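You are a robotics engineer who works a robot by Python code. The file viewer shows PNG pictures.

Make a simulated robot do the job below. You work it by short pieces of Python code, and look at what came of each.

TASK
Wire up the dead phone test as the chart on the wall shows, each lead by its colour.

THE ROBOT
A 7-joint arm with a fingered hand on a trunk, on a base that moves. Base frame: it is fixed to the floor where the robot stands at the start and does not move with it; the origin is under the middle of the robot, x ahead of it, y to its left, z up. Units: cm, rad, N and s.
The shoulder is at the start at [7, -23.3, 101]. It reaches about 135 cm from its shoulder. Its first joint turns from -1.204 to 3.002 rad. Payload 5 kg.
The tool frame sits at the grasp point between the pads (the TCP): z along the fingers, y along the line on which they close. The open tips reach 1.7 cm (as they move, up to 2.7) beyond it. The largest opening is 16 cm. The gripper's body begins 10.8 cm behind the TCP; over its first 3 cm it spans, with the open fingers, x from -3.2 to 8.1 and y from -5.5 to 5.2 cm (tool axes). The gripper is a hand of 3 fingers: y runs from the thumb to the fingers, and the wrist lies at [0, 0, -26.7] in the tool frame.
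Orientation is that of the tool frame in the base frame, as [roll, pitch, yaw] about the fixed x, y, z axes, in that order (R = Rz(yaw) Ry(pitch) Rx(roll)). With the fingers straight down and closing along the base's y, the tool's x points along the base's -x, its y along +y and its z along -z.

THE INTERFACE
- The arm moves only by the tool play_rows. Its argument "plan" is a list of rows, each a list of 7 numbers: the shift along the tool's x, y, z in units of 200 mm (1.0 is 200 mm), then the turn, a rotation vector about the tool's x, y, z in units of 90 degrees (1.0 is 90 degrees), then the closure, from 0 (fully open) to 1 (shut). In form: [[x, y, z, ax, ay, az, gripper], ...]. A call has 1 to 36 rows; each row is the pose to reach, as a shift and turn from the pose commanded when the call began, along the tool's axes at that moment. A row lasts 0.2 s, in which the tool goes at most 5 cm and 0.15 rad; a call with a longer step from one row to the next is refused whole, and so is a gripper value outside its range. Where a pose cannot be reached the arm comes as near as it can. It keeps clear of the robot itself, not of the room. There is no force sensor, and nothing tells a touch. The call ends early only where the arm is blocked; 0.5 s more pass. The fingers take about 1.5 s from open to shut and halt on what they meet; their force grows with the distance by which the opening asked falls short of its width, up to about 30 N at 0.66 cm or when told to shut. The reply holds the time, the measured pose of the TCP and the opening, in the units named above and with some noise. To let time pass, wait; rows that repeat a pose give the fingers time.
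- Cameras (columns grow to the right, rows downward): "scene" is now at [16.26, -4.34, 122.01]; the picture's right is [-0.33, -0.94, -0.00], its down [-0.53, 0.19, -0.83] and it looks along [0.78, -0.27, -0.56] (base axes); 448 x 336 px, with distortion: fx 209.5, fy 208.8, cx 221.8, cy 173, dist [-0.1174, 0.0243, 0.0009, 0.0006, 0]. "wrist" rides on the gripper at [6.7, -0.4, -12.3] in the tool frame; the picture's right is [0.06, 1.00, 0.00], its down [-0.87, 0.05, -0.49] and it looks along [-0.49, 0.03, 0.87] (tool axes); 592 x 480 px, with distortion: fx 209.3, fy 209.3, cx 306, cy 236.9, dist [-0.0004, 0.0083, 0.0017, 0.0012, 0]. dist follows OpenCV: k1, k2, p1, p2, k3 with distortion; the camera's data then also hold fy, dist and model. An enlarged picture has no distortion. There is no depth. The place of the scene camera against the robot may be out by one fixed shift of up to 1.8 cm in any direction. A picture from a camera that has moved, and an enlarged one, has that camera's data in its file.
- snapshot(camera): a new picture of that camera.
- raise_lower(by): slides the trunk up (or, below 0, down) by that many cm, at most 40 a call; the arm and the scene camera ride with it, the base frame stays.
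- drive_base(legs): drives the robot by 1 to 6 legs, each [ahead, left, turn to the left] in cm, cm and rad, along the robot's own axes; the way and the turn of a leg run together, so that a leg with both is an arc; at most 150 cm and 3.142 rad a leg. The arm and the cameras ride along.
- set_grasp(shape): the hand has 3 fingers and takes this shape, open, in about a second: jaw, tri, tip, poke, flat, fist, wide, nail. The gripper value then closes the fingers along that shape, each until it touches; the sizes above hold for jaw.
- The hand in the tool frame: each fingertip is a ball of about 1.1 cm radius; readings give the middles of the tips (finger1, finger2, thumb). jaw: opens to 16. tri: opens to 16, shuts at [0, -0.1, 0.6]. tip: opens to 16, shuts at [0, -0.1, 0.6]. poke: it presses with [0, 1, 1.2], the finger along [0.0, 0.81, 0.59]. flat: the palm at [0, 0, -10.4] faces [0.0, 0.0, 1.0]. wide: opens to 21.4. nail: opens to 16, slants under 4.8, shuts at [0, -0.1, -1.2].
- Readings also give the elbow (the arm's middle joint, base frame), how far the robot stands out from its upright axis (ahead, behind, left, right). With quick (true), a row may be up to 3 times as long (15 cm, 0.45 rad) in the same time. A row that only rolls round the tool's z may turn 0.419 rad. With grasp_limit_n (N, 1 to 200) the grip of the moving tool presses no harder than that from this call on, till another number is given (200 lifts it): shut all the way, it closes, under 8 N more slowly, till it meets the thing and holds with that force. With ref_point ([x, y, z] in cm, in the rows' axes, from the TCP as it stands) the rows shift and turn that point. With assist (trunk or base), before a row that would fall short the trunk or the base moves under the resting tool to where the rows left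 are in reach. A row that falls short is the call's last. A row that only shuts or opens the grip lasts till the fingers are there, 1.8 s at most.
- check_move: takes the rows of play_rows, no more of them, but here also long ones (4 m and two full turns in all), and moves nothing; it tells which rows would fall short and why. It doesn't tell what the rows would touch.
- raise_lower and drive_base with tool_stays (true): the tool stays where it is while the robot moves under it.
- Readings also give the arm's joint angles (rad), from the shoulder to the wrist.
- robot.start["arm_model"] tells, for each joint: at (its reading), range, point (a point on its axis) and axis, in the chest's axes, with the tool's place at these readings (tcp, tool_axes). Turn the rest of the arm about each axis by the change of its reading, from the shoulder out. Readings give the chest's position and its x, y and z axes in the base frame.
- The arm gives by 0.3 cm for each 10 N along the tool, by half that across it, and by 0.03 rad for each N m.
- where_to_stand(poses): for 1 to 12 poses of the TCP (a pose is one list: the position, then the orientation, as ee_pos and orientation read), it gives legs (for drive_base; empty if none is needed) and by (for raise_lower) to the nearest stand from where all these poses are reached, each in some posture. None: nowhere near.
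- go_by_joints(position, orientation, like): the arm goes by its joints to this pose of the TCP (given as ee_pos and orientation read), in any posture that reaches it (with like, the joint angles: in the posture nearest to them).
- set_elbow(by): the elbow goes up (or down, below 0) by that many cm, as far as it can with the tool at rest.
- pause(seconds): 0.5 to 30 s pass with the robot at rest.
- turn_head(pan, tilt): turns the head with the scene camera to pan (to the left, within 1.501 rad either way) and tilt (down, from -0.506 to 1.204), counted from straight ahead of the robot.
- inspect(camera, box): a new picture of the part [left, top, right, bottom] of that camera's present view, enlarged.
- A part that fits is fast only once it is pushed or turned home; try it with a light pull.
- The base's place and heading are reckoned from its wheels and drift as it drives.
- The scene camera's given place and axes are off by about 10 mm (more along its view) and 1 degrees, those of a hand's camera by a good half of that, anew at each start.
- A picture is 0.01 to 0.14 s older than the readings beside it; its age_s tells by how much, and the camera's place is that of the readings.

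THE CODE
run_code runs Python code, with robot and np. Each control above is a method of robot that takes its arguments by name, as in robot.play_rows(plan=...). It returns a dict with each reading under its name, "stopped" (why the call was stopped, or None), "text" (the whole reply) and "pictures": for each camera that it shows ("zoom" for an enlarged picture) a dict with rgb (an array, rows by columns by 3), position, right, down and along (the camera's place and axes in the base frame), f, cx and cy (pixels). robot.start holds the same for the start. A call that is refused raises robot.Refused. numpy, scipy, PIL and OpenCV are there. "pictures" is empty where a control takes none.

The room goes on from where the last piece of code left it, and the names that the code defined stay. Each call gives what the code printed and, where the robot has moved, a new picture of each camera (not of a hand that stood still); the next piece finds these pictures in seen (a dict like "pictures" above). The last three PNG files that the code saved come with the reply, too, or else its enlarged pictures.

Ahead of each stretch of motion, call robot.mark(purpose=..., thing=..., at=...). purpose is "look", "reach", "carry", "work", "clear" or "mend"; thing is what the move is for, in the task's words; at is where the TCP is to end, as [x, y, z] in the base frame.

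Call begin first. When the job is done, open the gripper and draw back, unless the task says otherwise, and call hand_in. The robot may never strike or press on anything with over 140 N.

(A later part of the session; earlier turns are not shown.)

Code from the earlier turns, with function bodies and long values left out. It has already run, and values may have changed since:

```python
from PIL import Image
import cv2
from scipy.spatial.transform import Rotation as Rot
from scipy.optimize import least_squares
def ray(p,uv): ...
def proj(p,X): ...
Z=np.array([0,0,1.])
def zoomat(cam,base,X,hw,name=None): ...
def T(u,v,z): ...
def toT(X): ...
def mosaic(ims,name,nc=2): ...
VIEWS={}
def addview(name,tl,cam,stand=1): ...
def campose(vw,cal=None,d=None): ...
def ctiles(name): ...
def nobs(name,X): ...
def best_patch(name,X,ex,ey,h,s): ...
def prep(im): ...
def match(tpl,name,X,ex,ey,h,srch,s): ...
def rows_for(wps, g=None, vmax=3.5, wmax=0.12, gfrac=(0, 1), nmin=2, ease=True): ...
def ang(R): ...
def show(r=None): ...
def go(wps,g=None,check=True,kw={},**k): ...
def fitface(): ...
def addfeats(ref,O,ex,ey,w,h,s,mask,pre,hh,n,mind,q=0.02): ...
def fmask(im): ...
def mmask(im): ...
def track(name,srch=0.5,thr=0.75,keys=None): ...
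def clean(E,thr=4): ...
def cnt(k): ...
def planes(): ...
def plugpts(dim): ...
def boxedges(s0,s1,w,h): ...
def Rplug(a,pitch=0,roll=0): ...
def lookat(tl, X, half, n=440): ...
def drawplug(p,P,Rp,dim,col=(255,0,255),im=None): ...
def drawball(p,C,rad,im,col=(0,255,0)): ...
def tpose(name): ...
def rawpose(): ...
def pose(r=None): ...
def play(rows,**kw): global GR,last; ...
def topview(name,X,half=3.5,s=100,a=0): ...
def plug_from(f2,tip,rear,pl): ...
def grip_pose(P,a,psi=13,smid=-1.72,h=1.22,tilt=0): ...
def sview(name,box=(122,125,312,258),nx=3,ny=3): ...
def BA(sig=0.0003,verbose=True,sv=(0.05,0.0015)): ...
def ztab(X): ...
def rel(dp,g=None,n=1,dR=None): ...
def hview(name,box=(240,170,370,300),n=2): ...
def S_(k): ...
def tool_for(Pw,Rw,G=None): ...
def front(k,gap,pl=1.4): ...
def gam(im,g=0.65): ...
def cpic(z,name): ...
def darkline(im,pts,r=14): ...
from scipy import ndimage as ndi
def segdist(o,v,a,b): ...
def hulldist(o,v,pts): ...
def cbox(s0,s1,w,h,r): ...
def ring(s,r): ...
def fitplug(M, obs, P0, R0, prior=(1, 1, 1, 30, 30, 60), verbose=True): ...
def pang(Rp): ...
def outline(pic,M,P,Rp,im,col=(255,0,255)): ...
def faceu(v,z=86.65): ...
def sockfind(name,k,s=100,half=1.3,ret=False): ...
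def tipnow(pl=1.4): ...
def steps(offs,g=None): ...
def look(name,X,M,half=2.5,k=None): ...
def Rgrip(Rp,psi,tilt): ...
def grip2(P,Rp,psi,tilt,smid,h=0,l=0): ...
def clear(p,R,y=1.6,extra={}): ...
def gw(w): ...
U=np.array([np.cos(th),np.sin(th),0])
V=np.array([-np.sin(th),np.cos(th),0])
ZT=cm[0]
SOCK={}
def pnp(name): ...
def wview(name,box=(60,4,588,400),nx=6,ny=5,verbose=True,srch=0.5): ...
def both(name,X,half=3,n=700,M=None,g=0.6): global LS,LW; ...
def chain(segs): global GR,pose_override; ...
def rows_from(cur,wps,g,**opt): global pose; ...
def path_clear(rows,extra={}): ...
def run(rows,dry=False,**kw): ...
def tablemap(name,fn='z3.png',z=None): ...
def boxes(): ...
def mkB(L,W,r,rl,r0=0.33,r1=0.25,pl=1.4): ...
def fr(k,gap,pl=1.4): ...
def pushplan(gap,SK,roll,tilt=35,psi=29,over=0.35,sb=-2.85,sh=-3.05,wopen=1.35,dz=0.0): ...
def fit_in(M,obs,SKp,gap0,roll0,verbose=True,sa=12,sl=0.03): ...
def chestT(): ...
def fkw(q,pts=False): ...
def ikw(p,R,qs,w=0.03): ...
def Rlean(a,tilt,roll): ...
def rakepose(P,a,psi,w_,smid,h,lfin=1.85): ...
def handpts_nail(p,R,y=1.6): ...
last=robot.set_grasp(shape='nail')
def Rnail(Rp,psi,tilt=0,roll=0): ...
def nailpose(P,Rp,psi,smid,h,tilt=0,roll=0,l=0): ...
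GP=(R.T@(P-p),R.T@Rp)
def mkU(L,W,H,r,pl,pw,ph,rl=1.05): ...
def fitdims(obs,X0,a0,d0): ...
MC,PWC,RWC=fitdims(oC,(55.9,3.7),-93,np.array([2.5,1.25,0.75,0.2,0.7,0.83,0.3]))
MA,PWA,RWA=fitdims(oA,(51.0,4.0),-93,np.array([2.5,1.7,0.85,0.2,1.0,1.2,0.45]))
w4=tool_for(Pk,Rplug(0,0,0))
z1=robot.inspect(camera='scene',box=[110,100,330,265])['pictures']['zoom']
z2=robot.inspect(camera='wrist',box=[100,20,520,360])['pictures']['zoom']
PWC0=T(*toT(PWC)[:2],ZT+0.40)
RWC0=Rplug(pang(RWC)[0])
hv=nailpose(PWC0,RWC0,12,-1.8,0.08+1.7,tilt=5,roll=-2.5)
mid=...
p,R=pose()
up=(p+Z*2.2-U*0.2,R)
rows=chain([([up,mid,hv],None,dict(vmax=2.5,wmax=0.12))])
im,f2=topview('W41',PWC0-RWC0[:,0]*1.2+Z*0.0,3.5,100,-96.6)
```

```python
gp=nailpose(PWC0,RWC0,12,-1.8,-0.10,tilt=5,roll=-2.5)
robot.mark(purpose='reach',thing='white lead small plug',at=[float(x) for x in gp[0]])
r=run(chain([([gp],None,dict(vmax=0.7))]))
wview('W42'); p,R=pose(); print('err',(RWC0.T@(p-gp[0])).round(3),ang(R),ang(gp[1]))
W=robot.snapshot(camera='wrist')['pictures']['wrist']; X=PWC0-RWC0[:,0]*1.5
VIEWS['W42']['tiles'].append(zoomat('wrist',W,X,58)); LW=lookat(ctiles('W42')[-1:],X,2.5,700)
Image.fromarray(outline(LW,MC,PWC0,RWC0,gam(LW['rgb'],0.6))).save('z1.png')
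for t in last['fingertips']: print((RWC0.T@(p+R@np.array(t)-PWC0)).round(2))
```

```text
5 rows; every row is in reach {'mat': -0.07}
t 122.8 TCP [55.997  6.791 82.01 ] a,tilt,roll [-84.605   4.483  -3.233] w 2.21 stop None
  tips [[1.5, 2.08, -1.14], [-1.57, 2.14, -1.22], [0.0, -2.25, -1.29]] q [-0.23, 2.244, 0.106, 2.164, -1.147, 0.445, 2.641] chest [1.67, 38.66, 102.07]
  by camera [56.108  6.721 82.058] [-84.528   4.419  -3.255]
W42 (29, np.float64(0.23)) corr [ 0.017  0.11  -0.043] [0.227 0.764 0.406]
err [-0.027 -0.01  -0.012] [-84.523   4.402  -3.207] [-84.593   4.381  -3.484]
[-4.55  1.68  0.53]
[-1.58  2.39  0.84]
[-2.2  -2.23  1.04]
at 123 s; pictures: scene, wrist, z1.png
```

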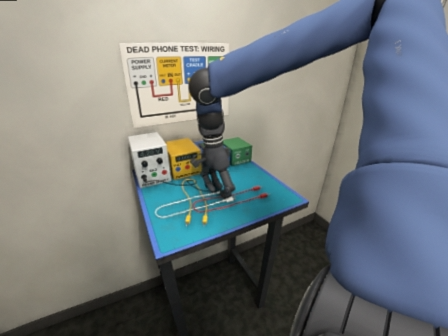

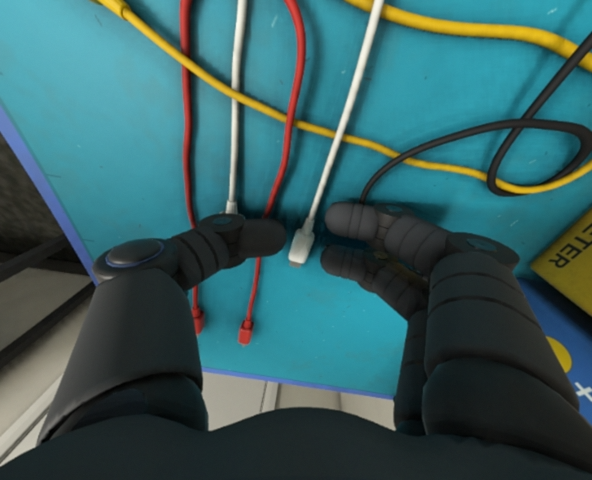

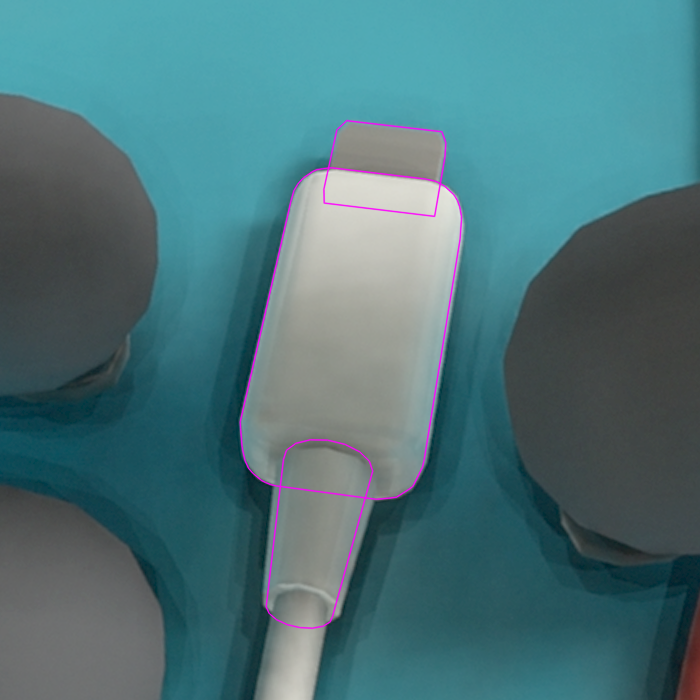

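```python
r=play([[0,0,0,0,0,0,0.9775]],grasp_limit_n=10)
robot.mark(purpose='carry',thing='white lead small plug',at=[float(x) for x in pose()[0]+Z*2.4])
r=play(steps([Z*0.15,Z*0.4,Z*0.9,Z*1.6,Z*2.4]))
p,R=pose(); GP=(gp[1].T@(PWC0-gp[0]),gp[1].T@RWC0)
X=p+R@GP[0]-(R@GP[1])[:,0]*1.3
both('43',X,2.8,M=MC)
```

```text
t 123.9 TCP [55.991  6.778 81.99 ] a,tilt,roll [-84.605   4.483  -3.233] w 0.61 stop None
  tips [[1.47, 1.22, -1.16], [-1.49, 1.3, -1.18], [-0.03, -1.56, -1.29]] q [-0.23, 2.244, 0.106, 2.164, -1.147, 0.445, 2.641] chest [1.68, 38.65, 102.07]
  by camera [56.096  6.694 82.031] [-84.543   4.436  -3.296]
t 125.3 TCP [56.158  6.791 84.56 ] a,tilt,roll [-84.605   4.483  -3.233] w 0.3 stop None
  tips [[1.5, 1.14, -1.24], [-1.53, 1.32, -1.09], [0.01, -1.56, -1.31]] q [-0.201, 2.262, 0.113, 2.152, -1.168, 0.487, 2.625] chest [1.67, 38.66, 102.07]
  by camera [56.237  6.648 84.475] [-84.522   4.47   -3.33 ]
W43 (30, np.float64(0.35)) corr [-0.034  0.004 -0.103] [0.739 1.221 1.019]
at 125 s; pictures: scene, wrist, z1.png
```

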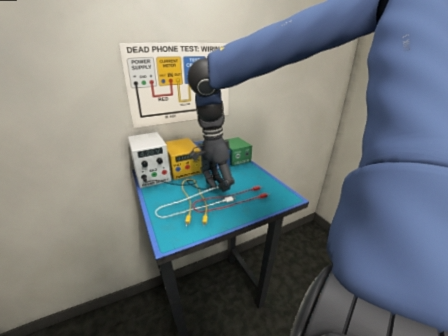

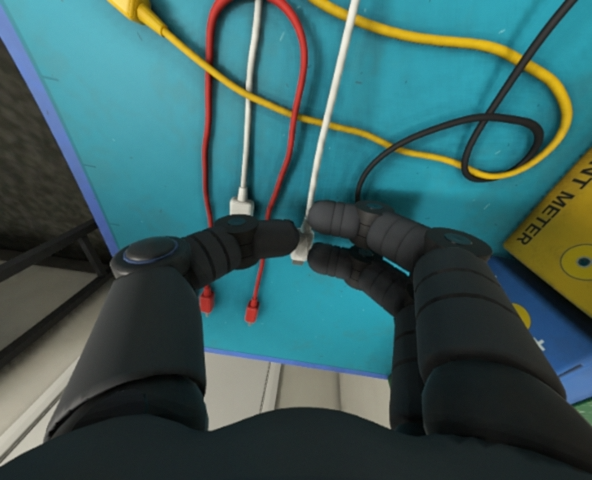

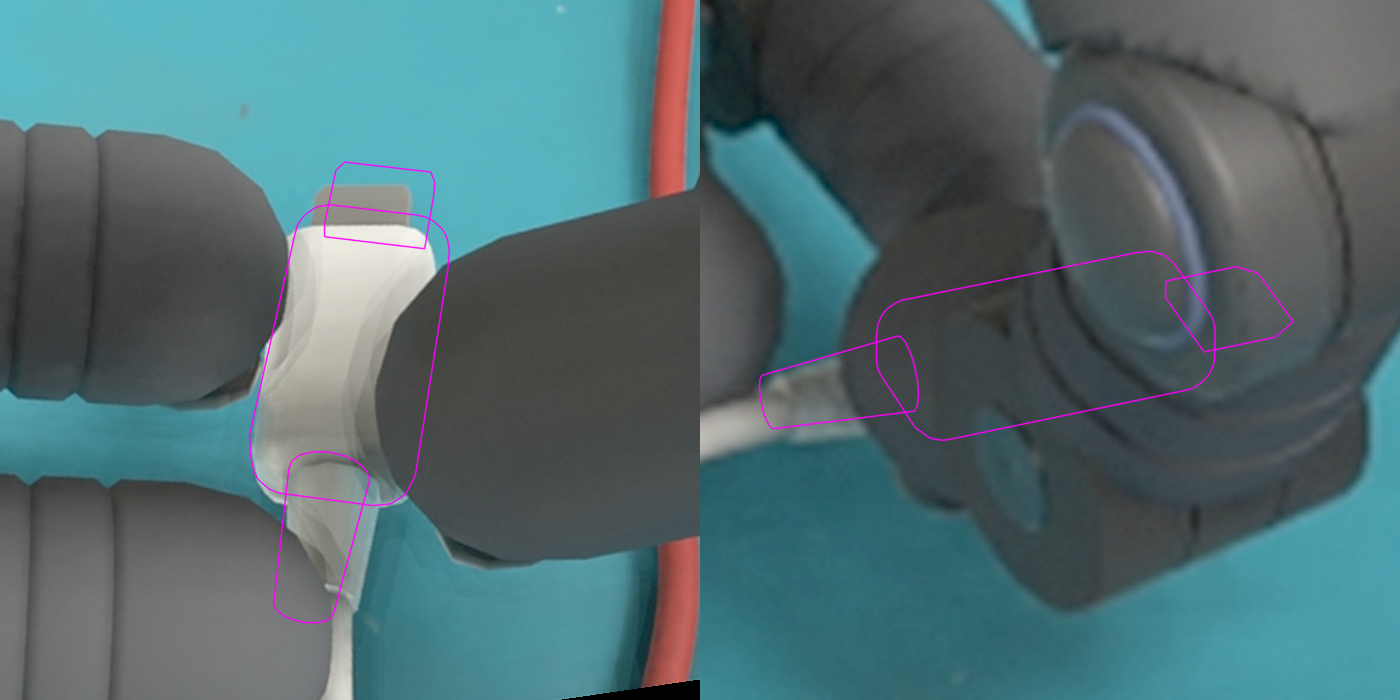

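```python
def gridpx(im,step=50):
    im=im.copy()
    for x in range(0,im.shape[1],step):
        cv2.line(im,(x,0),(x,6),(255,255,0),1); 
        if x%100==0: cv2.putText(im,str(x),(x+2,18),cv2.FONT_HERSHEY_SIMPLEX,0.4,(255,255,0),1)
    for y in range(0,im.shape[0],step):
        cv2.line(im,(0,y),(6,y),(255,255,0),1)
        if y%100==0: cv2.putText(im,str(y),(8,y+4),cv2.FONT_HERSHEY_SIMPLEX,0.4,(255,255,0),1)
    return im
LW=lookat(ctiles('W43')[-1:],X,2.2,900); LS=lookat(ctiles('S43')[-1:],X-(R@GP[1])[:,0]*1.5,2.2,900)
mosaic([gridpx(gam(LW['rgb'],0.8)),gridpx(gam(LS['rgb'],0.7))],'z1.png')
print({k:(v if not isinstance(v,tuple) else (np.round(v[0],2).tolist() if len(v[0])<10 else len(v[0]),v[1])) for k,v in MC.items()})
```

```text
{'body': ([[-2.3, -0.35, -0.11], [-2.3, -0.35, 0.11], [-2.3, 0.35, -0.11], [-2.3, 0.35, 0.11], [-0.29, -0.35, -0.11], [-0.29, -0.35, 0.11], [-0.29, 0.35, -0.11], [-0.29, 0.35, 0.11]], np.float64(0.29081701216915734)), 'pin': (16, 0.0), 'rel': (32, 0.0), 'tail': (32, 0.0), 'pl': np.float64(0.6792782254617485), 'H': np.float64(0.80443773049165), 'W': np.float64(1.280539415373454)}
at 125 s; pictures: z1.png
```

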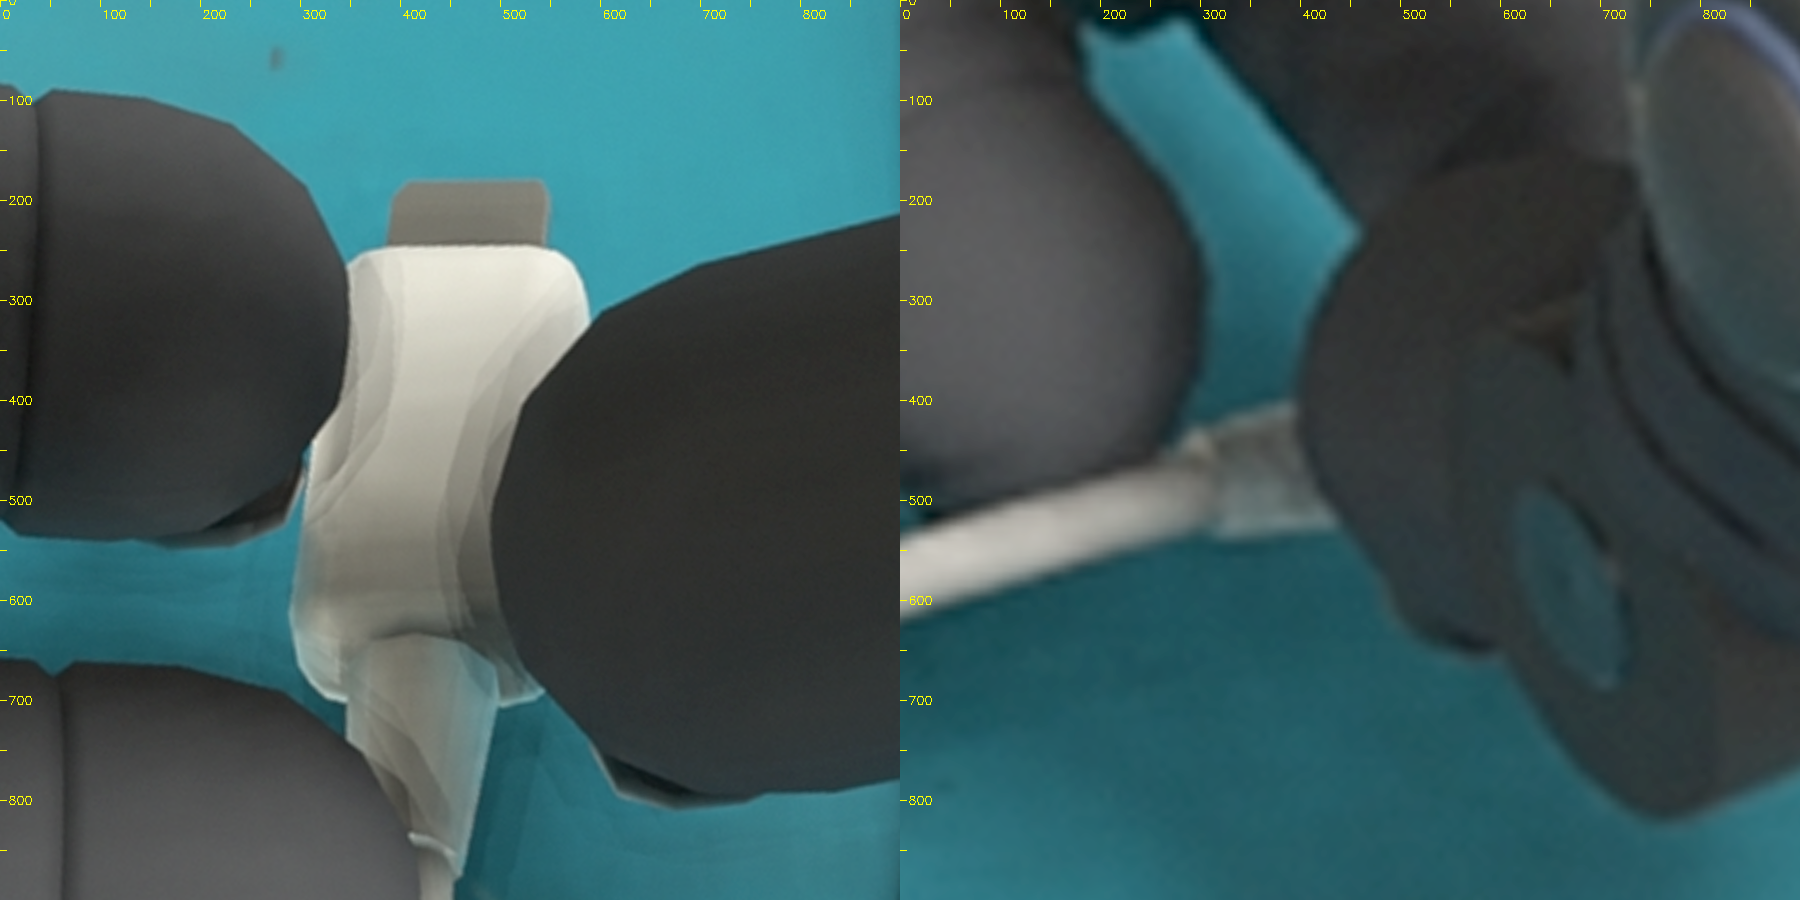

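```python
X0=PWC0-RWC0[:,0]*1.5
L42=lookat(ctiles('W42')[-1:],X0,2.2,900); L41=lookat(ctiles('W41')[-1:],X0,2.2,900)
mosaic([gridpx(gam(L42['rgb'],0.8)),gridpx(gam(L41['rgb'],0.8))],'z1.png')
L40=lookat(ctiles('S40')[-1:],X0,2.6,900); L40w=lookat(ctiles('W40')[:-1],X0,2.6,900)
mosaic([gridpx(gam(L40['rgb'],0.8)),gridpx(gam(L40w['rgb'],0.8))],'z2.png')
```

```text
at 125 s; pictures: z1.png, z2.png
```

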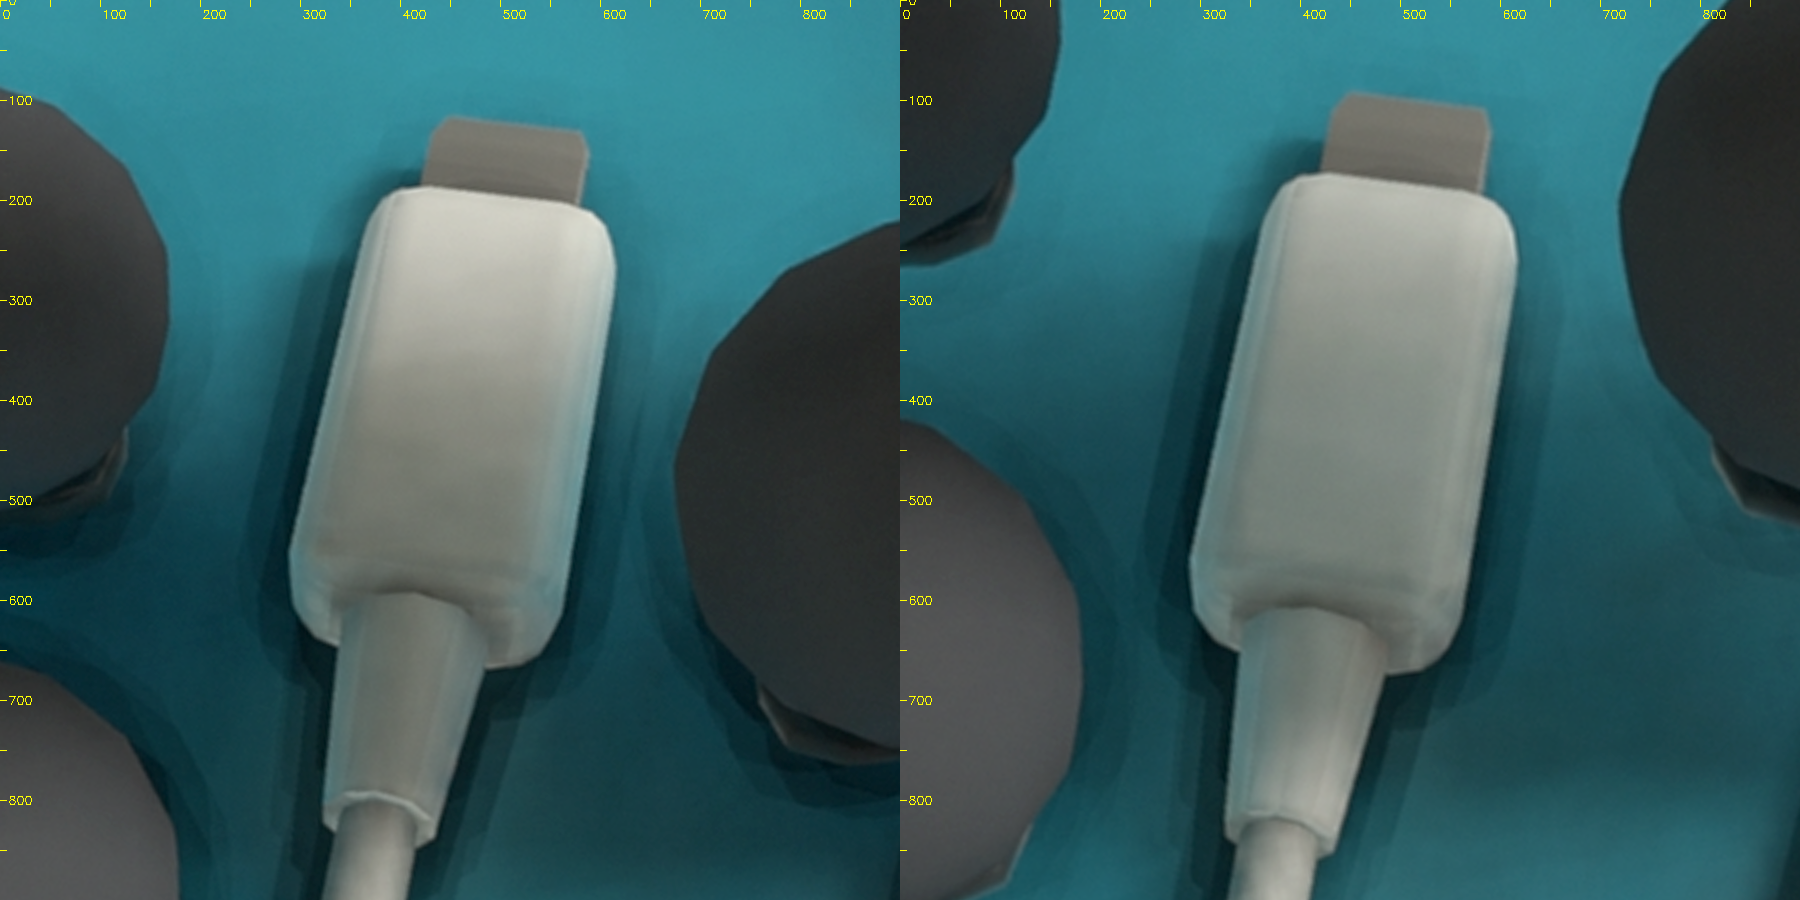

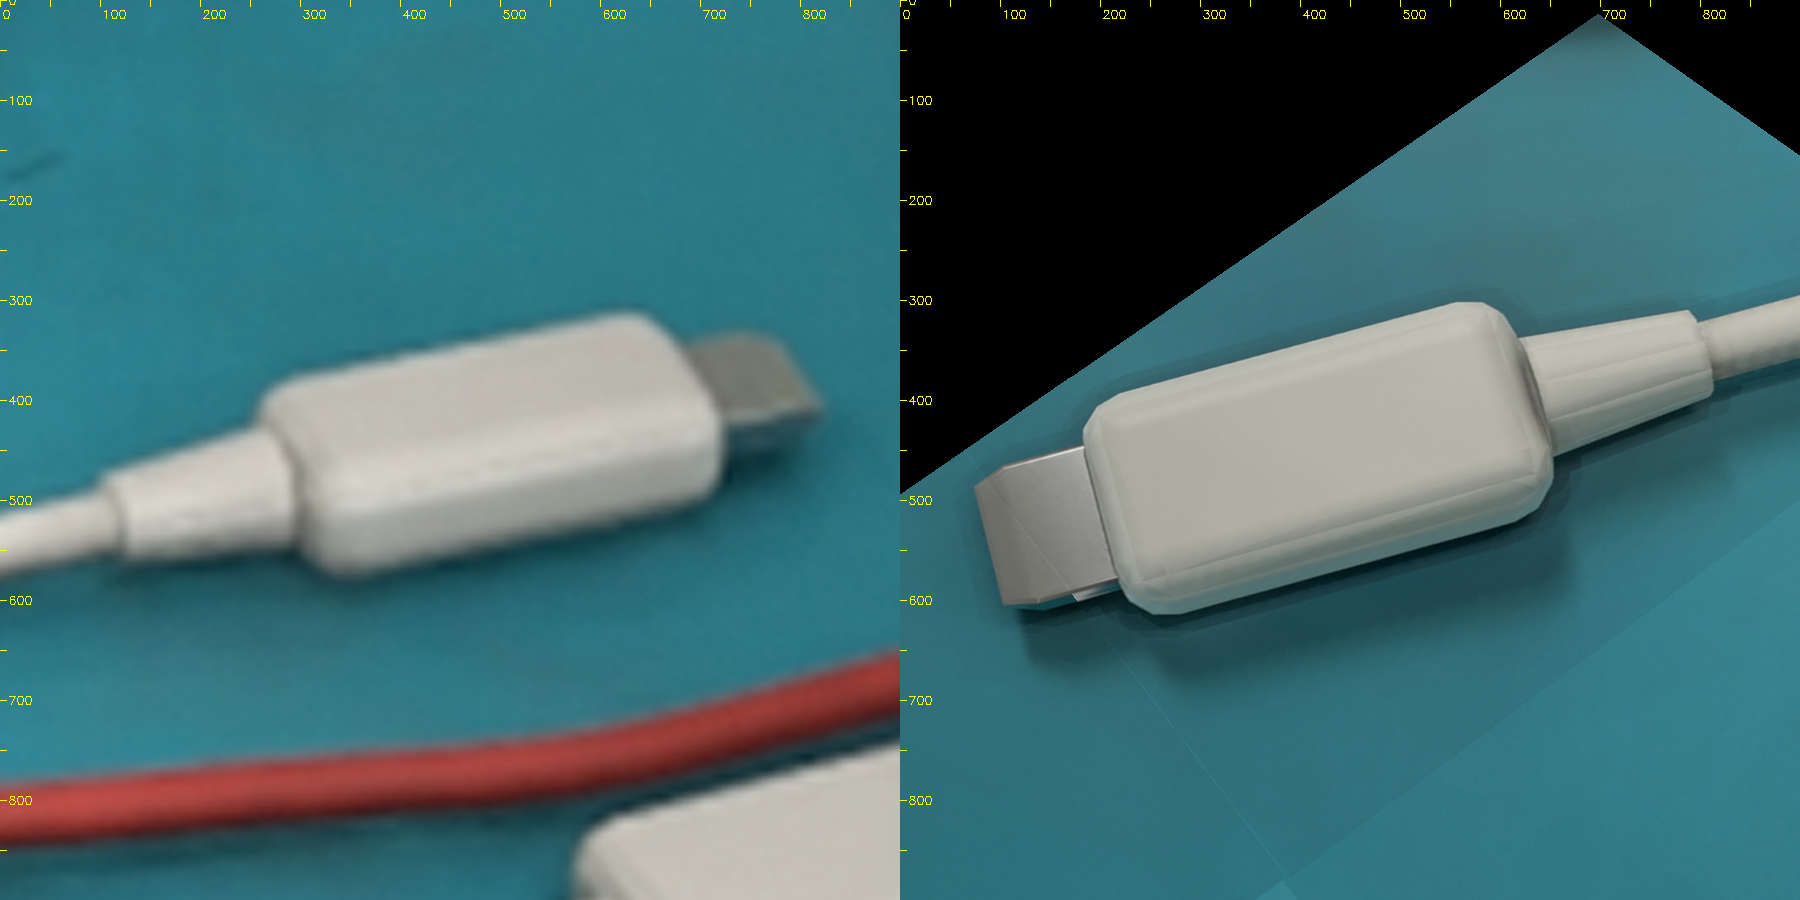

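```python
def snap(pic,pts,rad=6,along=4):
    # move hand-picked outline points to the strongest nearby edge
    g=cv2.GaussianBlur(pic['rgb'][...,0].astype(np.float32)**0.6,(0,0),1.5); gx=cv2.Sobel(g,cv2.CV_32F,1,0); gy=cv2.Sobel(g,cv2.CV_32F,0,1); out=[]
    for x,y in pts:
        sl=(slice(int(y)-rad,int(y)+rad+1),slice(int(x)-rad,int(x)+rad+1)); G=np.c_[gx[sl].ravel(),gy[sl].ravel()]
        n=np.linalg.eigh(G.T@G)[1][:,1]; t=np.arange(-rad,rad+.01,.25); s=np.arange(-along,along+1)
        P=np.array([x,y])+t[:,None,None]*n+s[None,:,None]*np.array([-n[1],n[0]])
        d=abs((ndi.map_coordinates(gx,[P[...,1],P[...,0]],order=1)*n[0]+ndi.map_coordinates(gy,[P[...,1],P[...,0]],order=1)*n[1]).mean(1))
        out.append(tuple(np.array([x,y])+t[d.argmax()]*n))
    return out
def mkU2(L,W,H,r,pl,pw,ph,rl,r0,r1,tl=0.24,tw=0.1,tt=0.06):
    sh=np.vstack([cbox(-0.1,pl-tl,pw,ph,0),cbox(pl-0.001,pl,pw-tw,tt,0)])
    return dict(body=(cbox(-L,0,W,H,r),r),pin=(sh,0.0),rel=(np.vstack([ring(-L,r0),ring(-L-rl,r1)]),0.0),end=(ring(-L-rl,r1),0.0),tail=(np.vstack([ring(-L-rl,0.001),ring(-L-rl-0.001,0.001)]),0.0),pl=pl,H=H,W=W)
def O(pic,part,pts,dx=0,sn=True,rad=6):
    pts=[(x-dx,y) for x,y in pts]; return (pic,part,snap(pic,pts,rad) if sn else pts)
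obs=[O(L42,'body',[(440,188),(500,194),(560,202),(600,220),(612,285),(596,390),(581,490),(566,590),(545,643),(505,666),(315,633),(291,575),(305,480),(330,370),(355,255),(378,203)]),
 O(L42,'pin',[(470,120),(520,126),(565,130),(585,175),(425,165),(438,127)]),
 O(L42,'rel',[(336,680),(331,730),(326,790),(476,690),(459,750),(441,810)]),O(L42,'end',[(365,793),(395,795)],sn=False),
 O(L41,'body',[(1350,176),(1410,184),(1465,191),(1503,207),(1514,280),(1498,380),(1483,480),(1467,590),(1447,648),(1410,671),(1215,638),(1191,580),(1205,480),(1230,360),(1255,245),(1280,192)],900),
 O(L41,'pin',[(1375,96),(1420,102),(1465,107),(1487,160),(1326,145),(1341,102)],900),
 O(L41,'rel',[(1236,690),(1232,740),(1227,800),(1378,700),(1360,760),(1342,830)],900),O(L41,'end',[(1265,816),(1295,818)],900,sn=False),
 O(L40,'body',[(320,372),(420,352),(520,332),(600,315),(660,320),(720,470),(690,503),(600,524),(500,545),(400,567),(325,572),(268,393)]),
 O(L40,'pin',[(720,338),(790,362),(810,390)]),O(L40,'rel',[(130,468),(180,452),(240,432),(150,559),(210,553),(270,548)]),
 O(L40w,'body',[(1150,386),(1250,359),(1350,332),(1440,307),(1505,315),(1548,490),(1490,528),(1390,555),(1290,582),(1190,609),(1135,604),(1087,420)],900),
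 O(L40w,'pin',[(1020,463),(1060,452),(982,520),(995,575),(1060,606)],900),O(L40w,'rel',[(1550,334),(1610,324),(1670,314),(1580,446),(1640,423),(1690,404)],900)]
rs=[(ray(pic,q),part) for pic,part,pts in obs for q in pts]
d0=np.array([2.59,1.28,.8,.29,.68,.85,.26,1.05,.35,.25])
def mk(x):
    M=mkU2(*x[6:]); P=T(x[0],x[1],ZT+x[8]/2+x[3]); return M,P,Rplug(x[2],x[4],x[5])
def f(x):
    M,P,Rp=mk(x); return np.r_[[(hulldist(o,v,M[part][0]@Rp.T+P)-M[part][1])/0.01 for (o,v),part in rs],(x[6:]-d0)/0.2,x[3]/0.03,x[4]/1,x[5]/1]
s=least_squares(f,[55.94,4.11,-96.6,0,0,0,*d0],loss='soft_l1'); print(s.x.round(3),abs(s.fun[:-13]*0.01).mean())
i=0
for pic,part,pts in obs: print(part,(s.fun[i:i+len(pts)]).round(0).astype(int)); i+=len(pts)
MC,PWC1,RWC1=mk(s.x)
```

```text
[ 55.931   4.111 -96.541  -0.006  -0.364  -0.124   2.603   1.308   0.811   0.318   0.669   0.825   0.258   1.004   0.363   0.261] 0.005310954740511
body [0 0 0 1 0 0 0 0 0 0 1 0 0 0 0 0]
pin [0 0 0 0 0 0]
rel [0 0 0 0 0 0]
end [0 1]
body [0 0 0 1 0 0 1 0 0 0 1 0 0 0 0 0]
pin [0 0 0 0 1 0]
rel [0 0 0 0 0 0]
end [-1  0]
body [ 0  0 -1  1  1  4 -1  3  2  1 -1 -1]
pin [0 2 2]
rel [-1  1  2  0  0 -1]
body [-1 -1 -1 -1  0  0  0  0  0  0 -1 -1]
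pin [ 0 -1 -2 -2  0]
rel [0 0 0 0 0 0]
at 125 s; pictures: none, as the robot has not moved
```

```python
obs=[O(LW,'body',[(400,246),(450,245),(510,245),(565,256),(585,295),(357,256),(306,490),(298,550),(291,610),(310,682),(335,699),(510,704),(530,698)]),
 O(LW,'pin',[(425,181),(475,181),(525,180),(549,220),(389,222)]),
 O(LW,'rel',[(490,730),(478,790),(465,850),(346,720)]),O(LW,'end',[(420,832)],sn=False),
 O(LS,'rel',[(1230,420),(1270,410),(1240,538),(1290,532),(1320,529)],900,rad=8)]
p,R=pose()
P,Rp=fitplug(MC,obs,p+R@GP[0],R@GP[1])
P_,Rp_=fitplug(MC,obs[:-1],p+R@GP[0],R@GP[1])
GP=(R.T@(P-p),R.T@Rp); print(GP[0])
for t in last['fingertips']: print((Rp.T@(p+R@np.array(t)-P)).round(2))
mosaic([outline(LW,MC,P,Rp,gam(LW['rgb'],0.8)),outline(LS,MC,P,Rp,gam(LS['rgb'],0.7))],'z1.png')
tp=tool_for(fr('DATA',0,MC['pl']),Rplug(0)); print(toT(tp[0]),ang(tp[1]),clear(*tool_for(SOCK['DATA'],Rplug(0))))
ims=[]
for n in VIEWS:
    if VIEWS[n]['cam']=='wrist':
        try:
            b=best_patch(n,SOCK['DATA'],-V,-Z,1.3,100)
            if b is not None and b.mean()>60: ims.append((n,b))
        except Exception as e: pass
print([n for n,_ in ims]); mosaic([cv2.putText(gam(b,0.7).copy(),n,(5,15),0,0.5,(255,255,0),1) for n,b in ims][:18],'z2.png',6)
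```

```text
res [-0.01 -0.01 -0.01  0.01  0.    0.   -0.01 -0.01 -0.    0.    0.    0.    0.01  0.01  0.    0.   -0.    0.   -0.   -0.   -0.    0.01  0.02  0.02  0.01  0.02
  0.    0.01]
front [56.14   4.178 84.711] tip [56.117  3.51  84.669] a,pitch,roll [-92.053  -3.566  -5.781] sig [0.011 0.015 0.021] [0.276 0.349 2.193]
res [-0.01 -0.01 -0.01  0.01  0.    0.   -0.01 -0.   -0.    0.    0.    0.    0.01  0.01  0.    0.   -0.    0.   -0.   -0.   -0.    0.01  0.01]
front [56.141  4.174 84.706] tip [56.117  3.506 84.664] a,pitch,roll [-92.044  -3.596  -5.467] sig [0.028 0.075 0.092] [0.292 0.857 2.235]
[-2.514 -0.325  0.059]
[-4.31  0.9   0.73]
[-1.34  1.45  1.04]
[-2.52 -1.6   0.93]
[68.302 -3.569 86.31 ] [7.296 8.698 2.031] {'cradle': 0.33, 'board': 2.53, 'reader': 0.91, 'mat': 4.15}
['W0', 'W1', 'W2', 'W3', 'W4', 'W5', 'W6', 'W8', 'W9', 'W10', 'W11', 'W12', 'W13', 'W16', 'W29', 'W32', 'W34', 'W35', 'W36', 'W37', 'W38', 'W39', 'W40']
at 125 s; pictures: z1.png, z2.png
```

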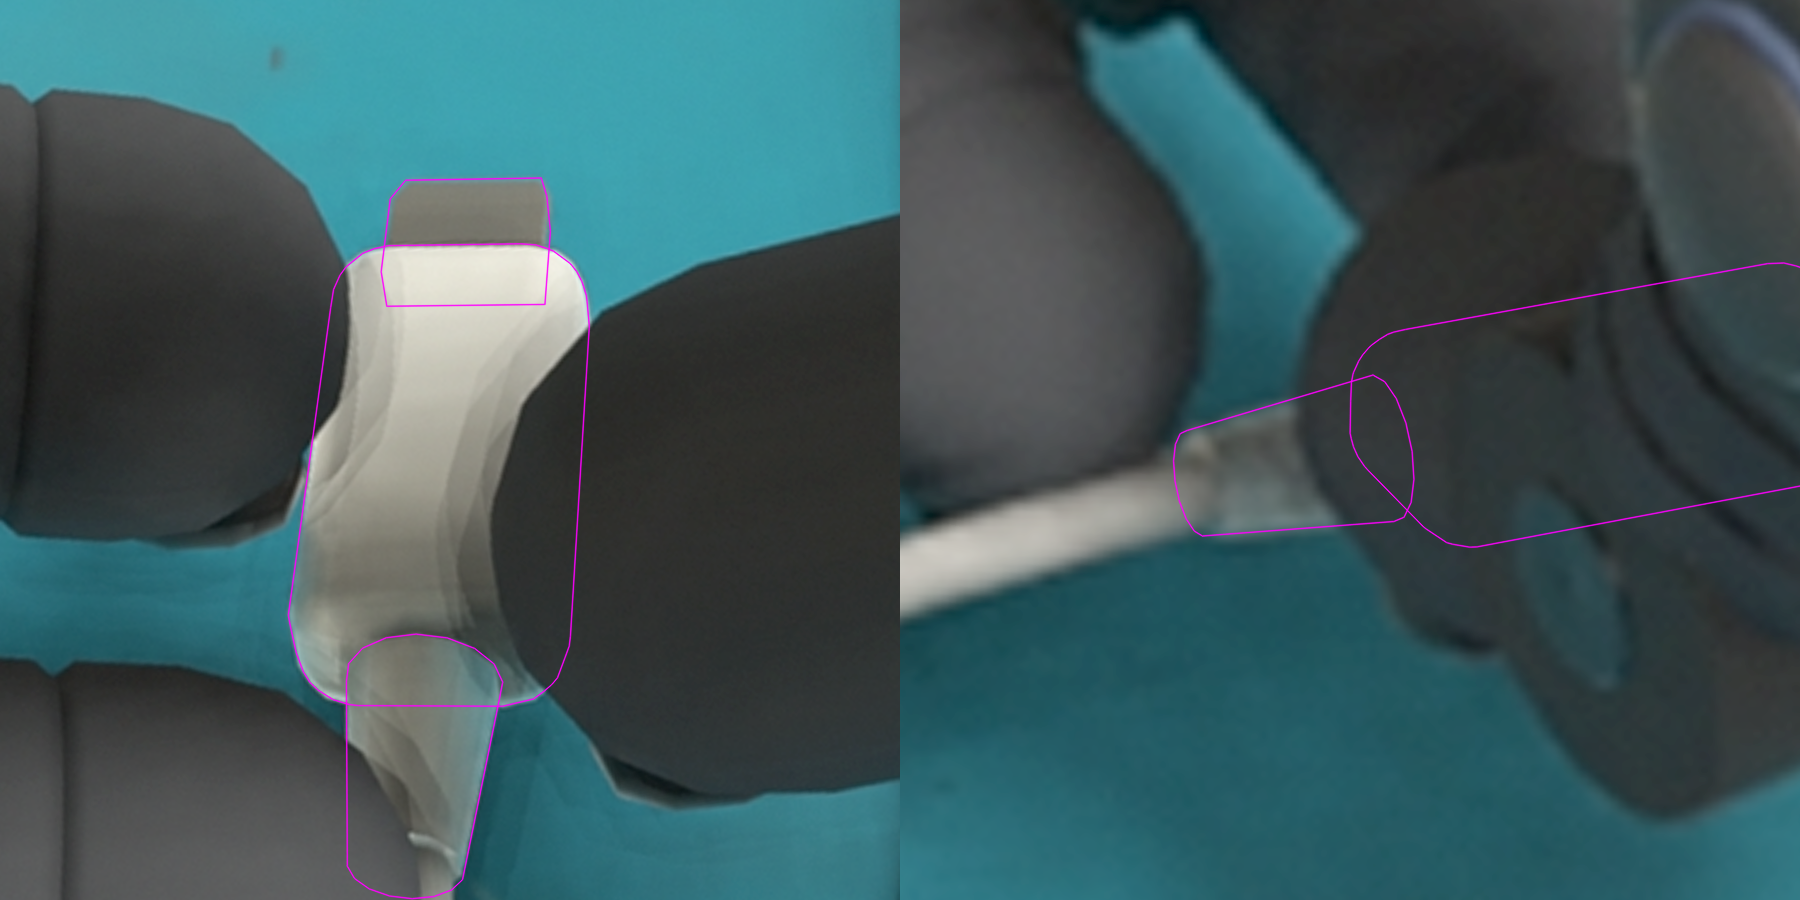

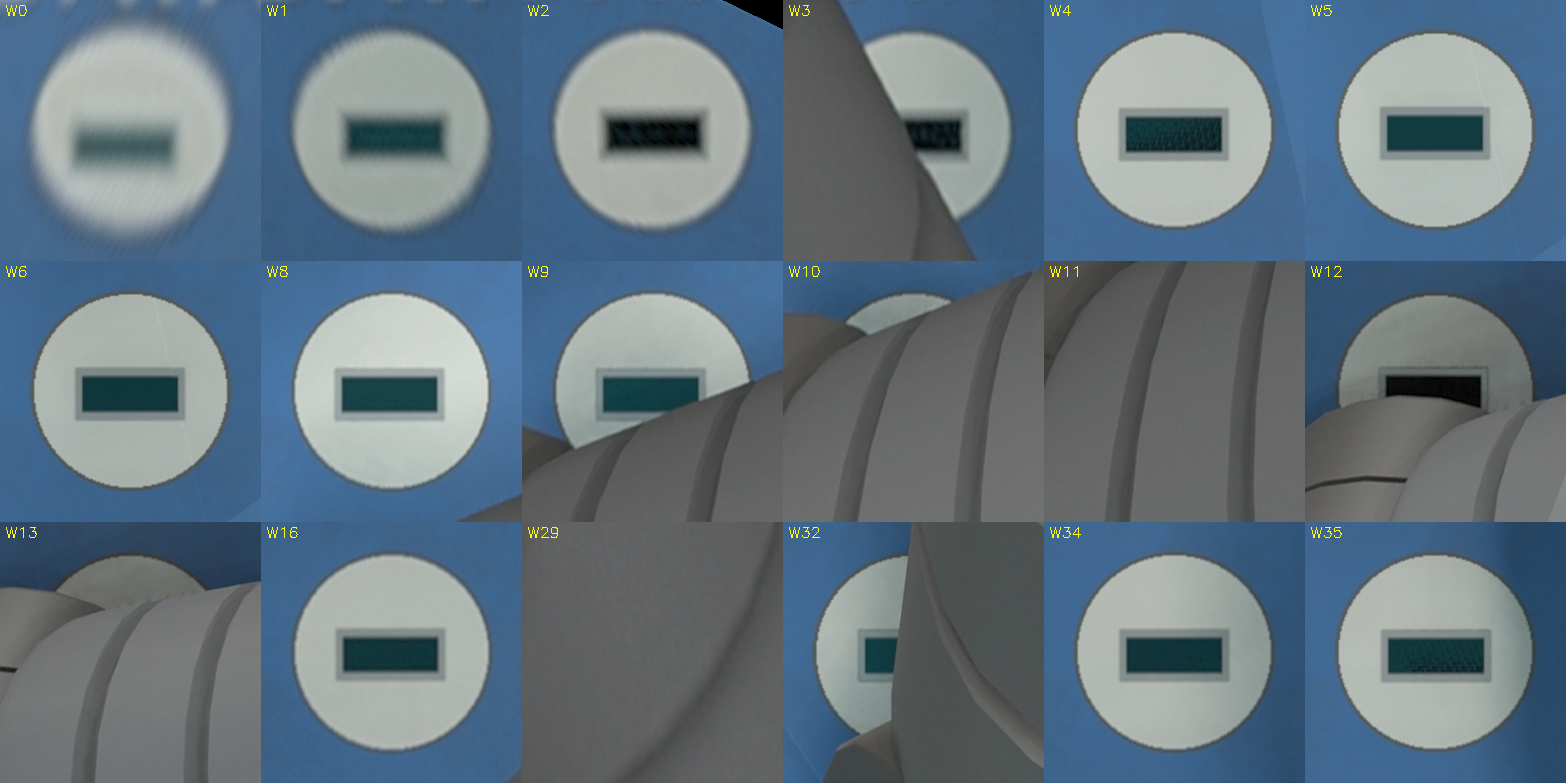

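```python
p,R=pose(); pl=MC['pl']
w1=tool_for(T(59.5,0.5,87.0),Rplug(-55,-2,-3)); w2=tool_for(fr('DATA',3.5,pl)+Z*0.4,Rplug(-12,0,-1)); w3=tool_for(fr('DATA',0.7,pl),Rplug(0))
robot.mark(purpose='carry',thing='white lead small plug',at=[float(x) for x in w3[0]])
r=run(chain([([w1,w2,w3],None,dict(vmax=2.2,wmax=0.11))]),grasp_limit_n=18)
def inhand(name,M,half=2.4,n=900,ds=-0.8):
    global LW,LS,X
    p,R=pose(); X=p+R@GP[0]+(R@GP[1])[:,0]*ds
    both(name,X,half,n); p,R=pose()
    mosaic([gridpx(outline(l,M,p+R@GP[0],R@GP[1],gam(l['rgb'],0.7))) for l in (LW,LS)],'z1.png')
inhand('44',MC)
```

```text
17 rows; every row is in reach {'mat': 2.58, 'cradle': 1.66, 'reader': 2.31}
t 129.2 TCP [67.48  -3.595 86.4  ] a,tilt,roll [6.95  8.488 1.734] w 0.35 stop None
  tips [[1.5, 1.14, -1.24], [-1.53, 1.32, -1.09], [-0.01, -1.62, -1.28]] q [-0.047, 2.225, -0.162, 1.93, -0.97, 0.45, 0.777] chest [1.67, 38.68, 101.7]
  by camera [67.427 -3.575 86.38 ] [6.996 8.336 1.861]
W44 (32, np.float64(0.2)) corr [-0.111  0.033  0.045] [0.211 0.156 0.218]
at 129 s; pictures: scene, wrist, z1.png
```

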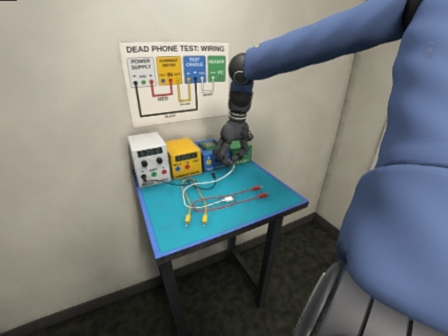

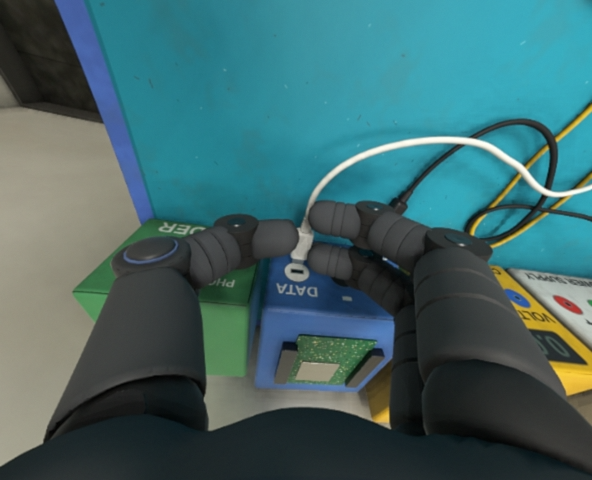

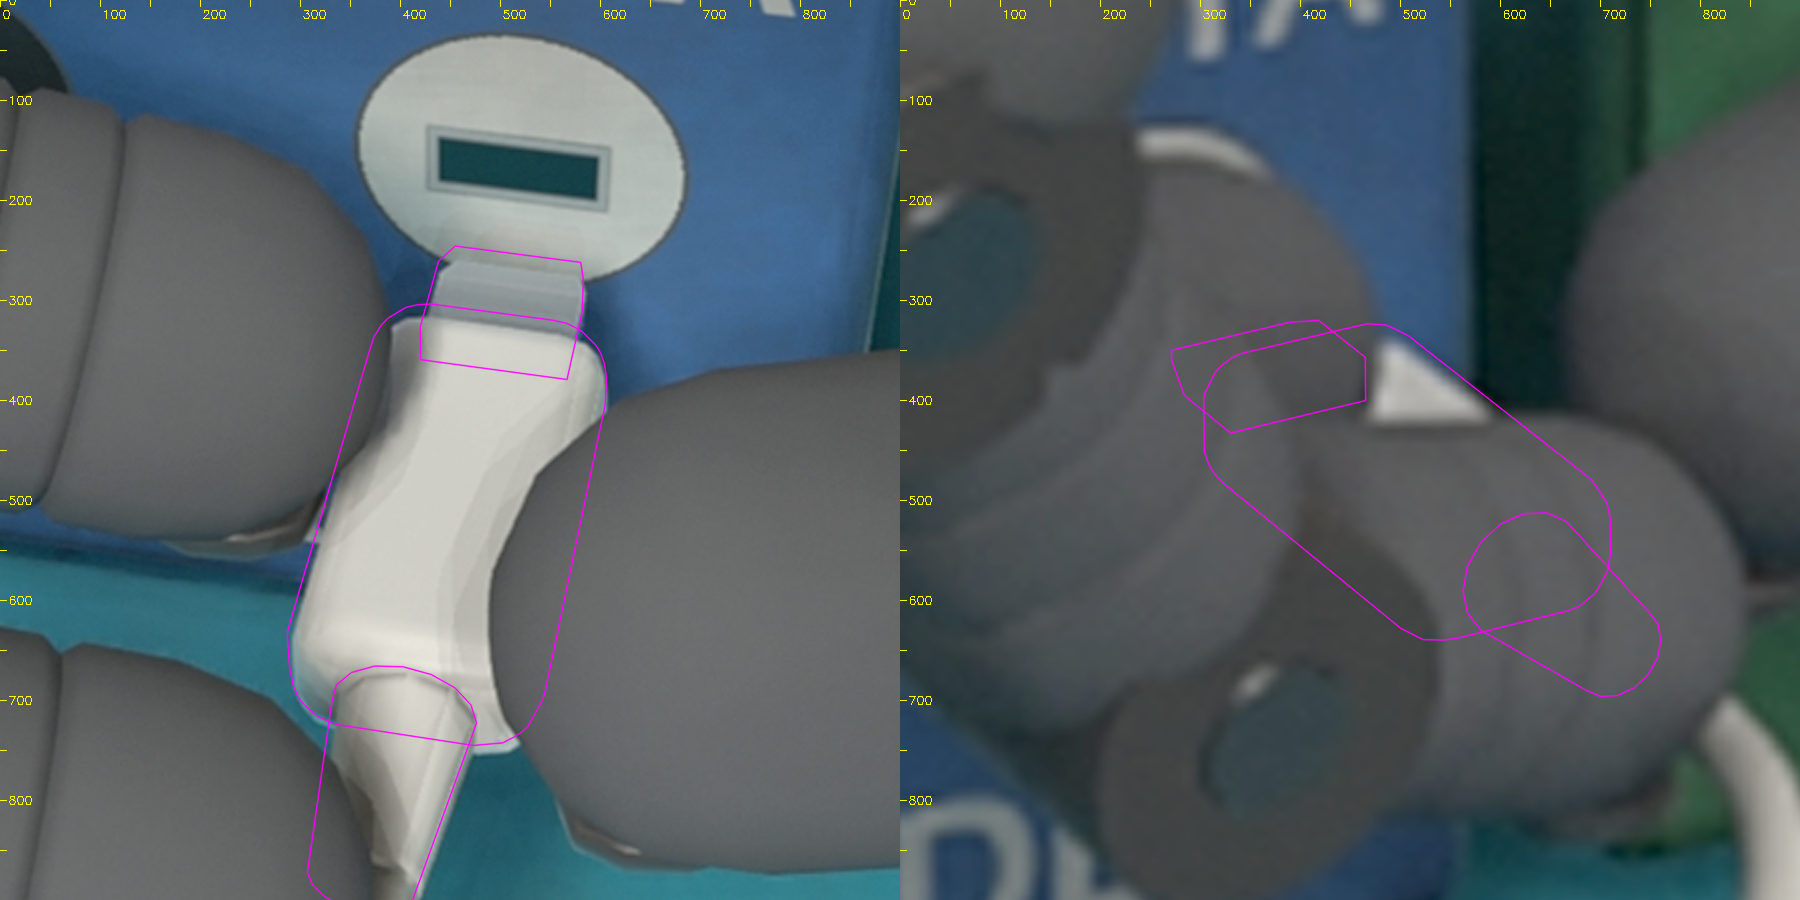

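```python
obs=[O(LW,'body',[(420,319),(470,323),(520,329),(560,335),(592,352),(604,385),(315,555),(304,595),(291,660),(303,698),(485,753),(505,751)]),
 O(LW,'pin',[(480,262),(520,267),(560,273),(432,295),(583,310)]),
 O(LW,'rel',[(455,795),(440,835),(425,872),(331,740)]),
 O(LS,'body',[(1410,355),(1440,378),(1470,402)],900,rad=8)]
p,R=pose()
P,Rp=fitplug(MC,obs,p+R@GP[0],R@GP[1],prior=(.3,.3,.3,5,5,8))
P_,Rp_=fitplug(MC,obs[:-1],p+R@GP[0],R@GP[1],prior=(.3,.3,.3,5,5,8))
GP=(R.T@(P-p),R.T@Rp); print(GP[0])
for t in last['fingertips']: print((Rp.T@(p+R@np.array(t)-P)).round(2))
print('socket',toT(SOCK['DATA']),[toT(x) if i==0 else x for i,x in enumerate(sockfind('W44','DATA'))])
im=outline(LW,MC,P,Rp,gam(LW['rgb'],0.8))
def drawslot(pic,im,k,w,h,col=(0,255,0)):
    uv=proj(pic,np.array([SOCK[k]+V*a*w/2+Z*b*h/2 for a,b in ((1,1),(1,-1),(-1,-1),(-1,1))])); cv2.polylines(im,[(uv*16).astype(np.int32)],True,col,1,cv2.LINE_AA,4); return im
mosaic([drawslot(LW,im,'DATA',.96,.36),gridpx(gam(LW['rgb'],0.9))],'z1.png')
```

```text
res [ 0.   -0.01 -0.01 -0.01  0.01 -0.01 -0.   -0.   -0.01 -0.   -0.    0.    0.    0.    0.    0.01  0.   -0.   -0.   -0.   -0.   -0.   -0.01  0.01]
front [70.003 -3.71  86.564] tip [70.672 -3.71  86.548] a,pitch,roll [-0.009 -1.373  0.009] sig [0.016 0.012 0.017] [0.287 0.598 2.397]
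res [ 0.   -0.   -0.01 -0.01  0.01 -0.   -0.    0.   -0.   -0.   -0.    0.    0.    0.    0.    0.01  0.01 -0.   -0.   -0.   -0.  ]
front [70.031 -3.705 86.535] tip [70.7   -3.706 86.522] a,pitch,roll [-0.066 -1.069  0.001] sig [0.081 0.021 0.084] [0.315 0.942 2.433]
[-2.487 -0.336  0.147]
[-4.31  0.93  0.74]
[-1.34  1.47  1.11]
[-2.5  -1.63  0.95]
socket [71.488 -3.585 86.62 ] [array([71.488, -3.583, 86.619]), np.float64(0.8611111111111112), np.float64(96.69492141960907)]
at 129 s; pictures: z1.png
```

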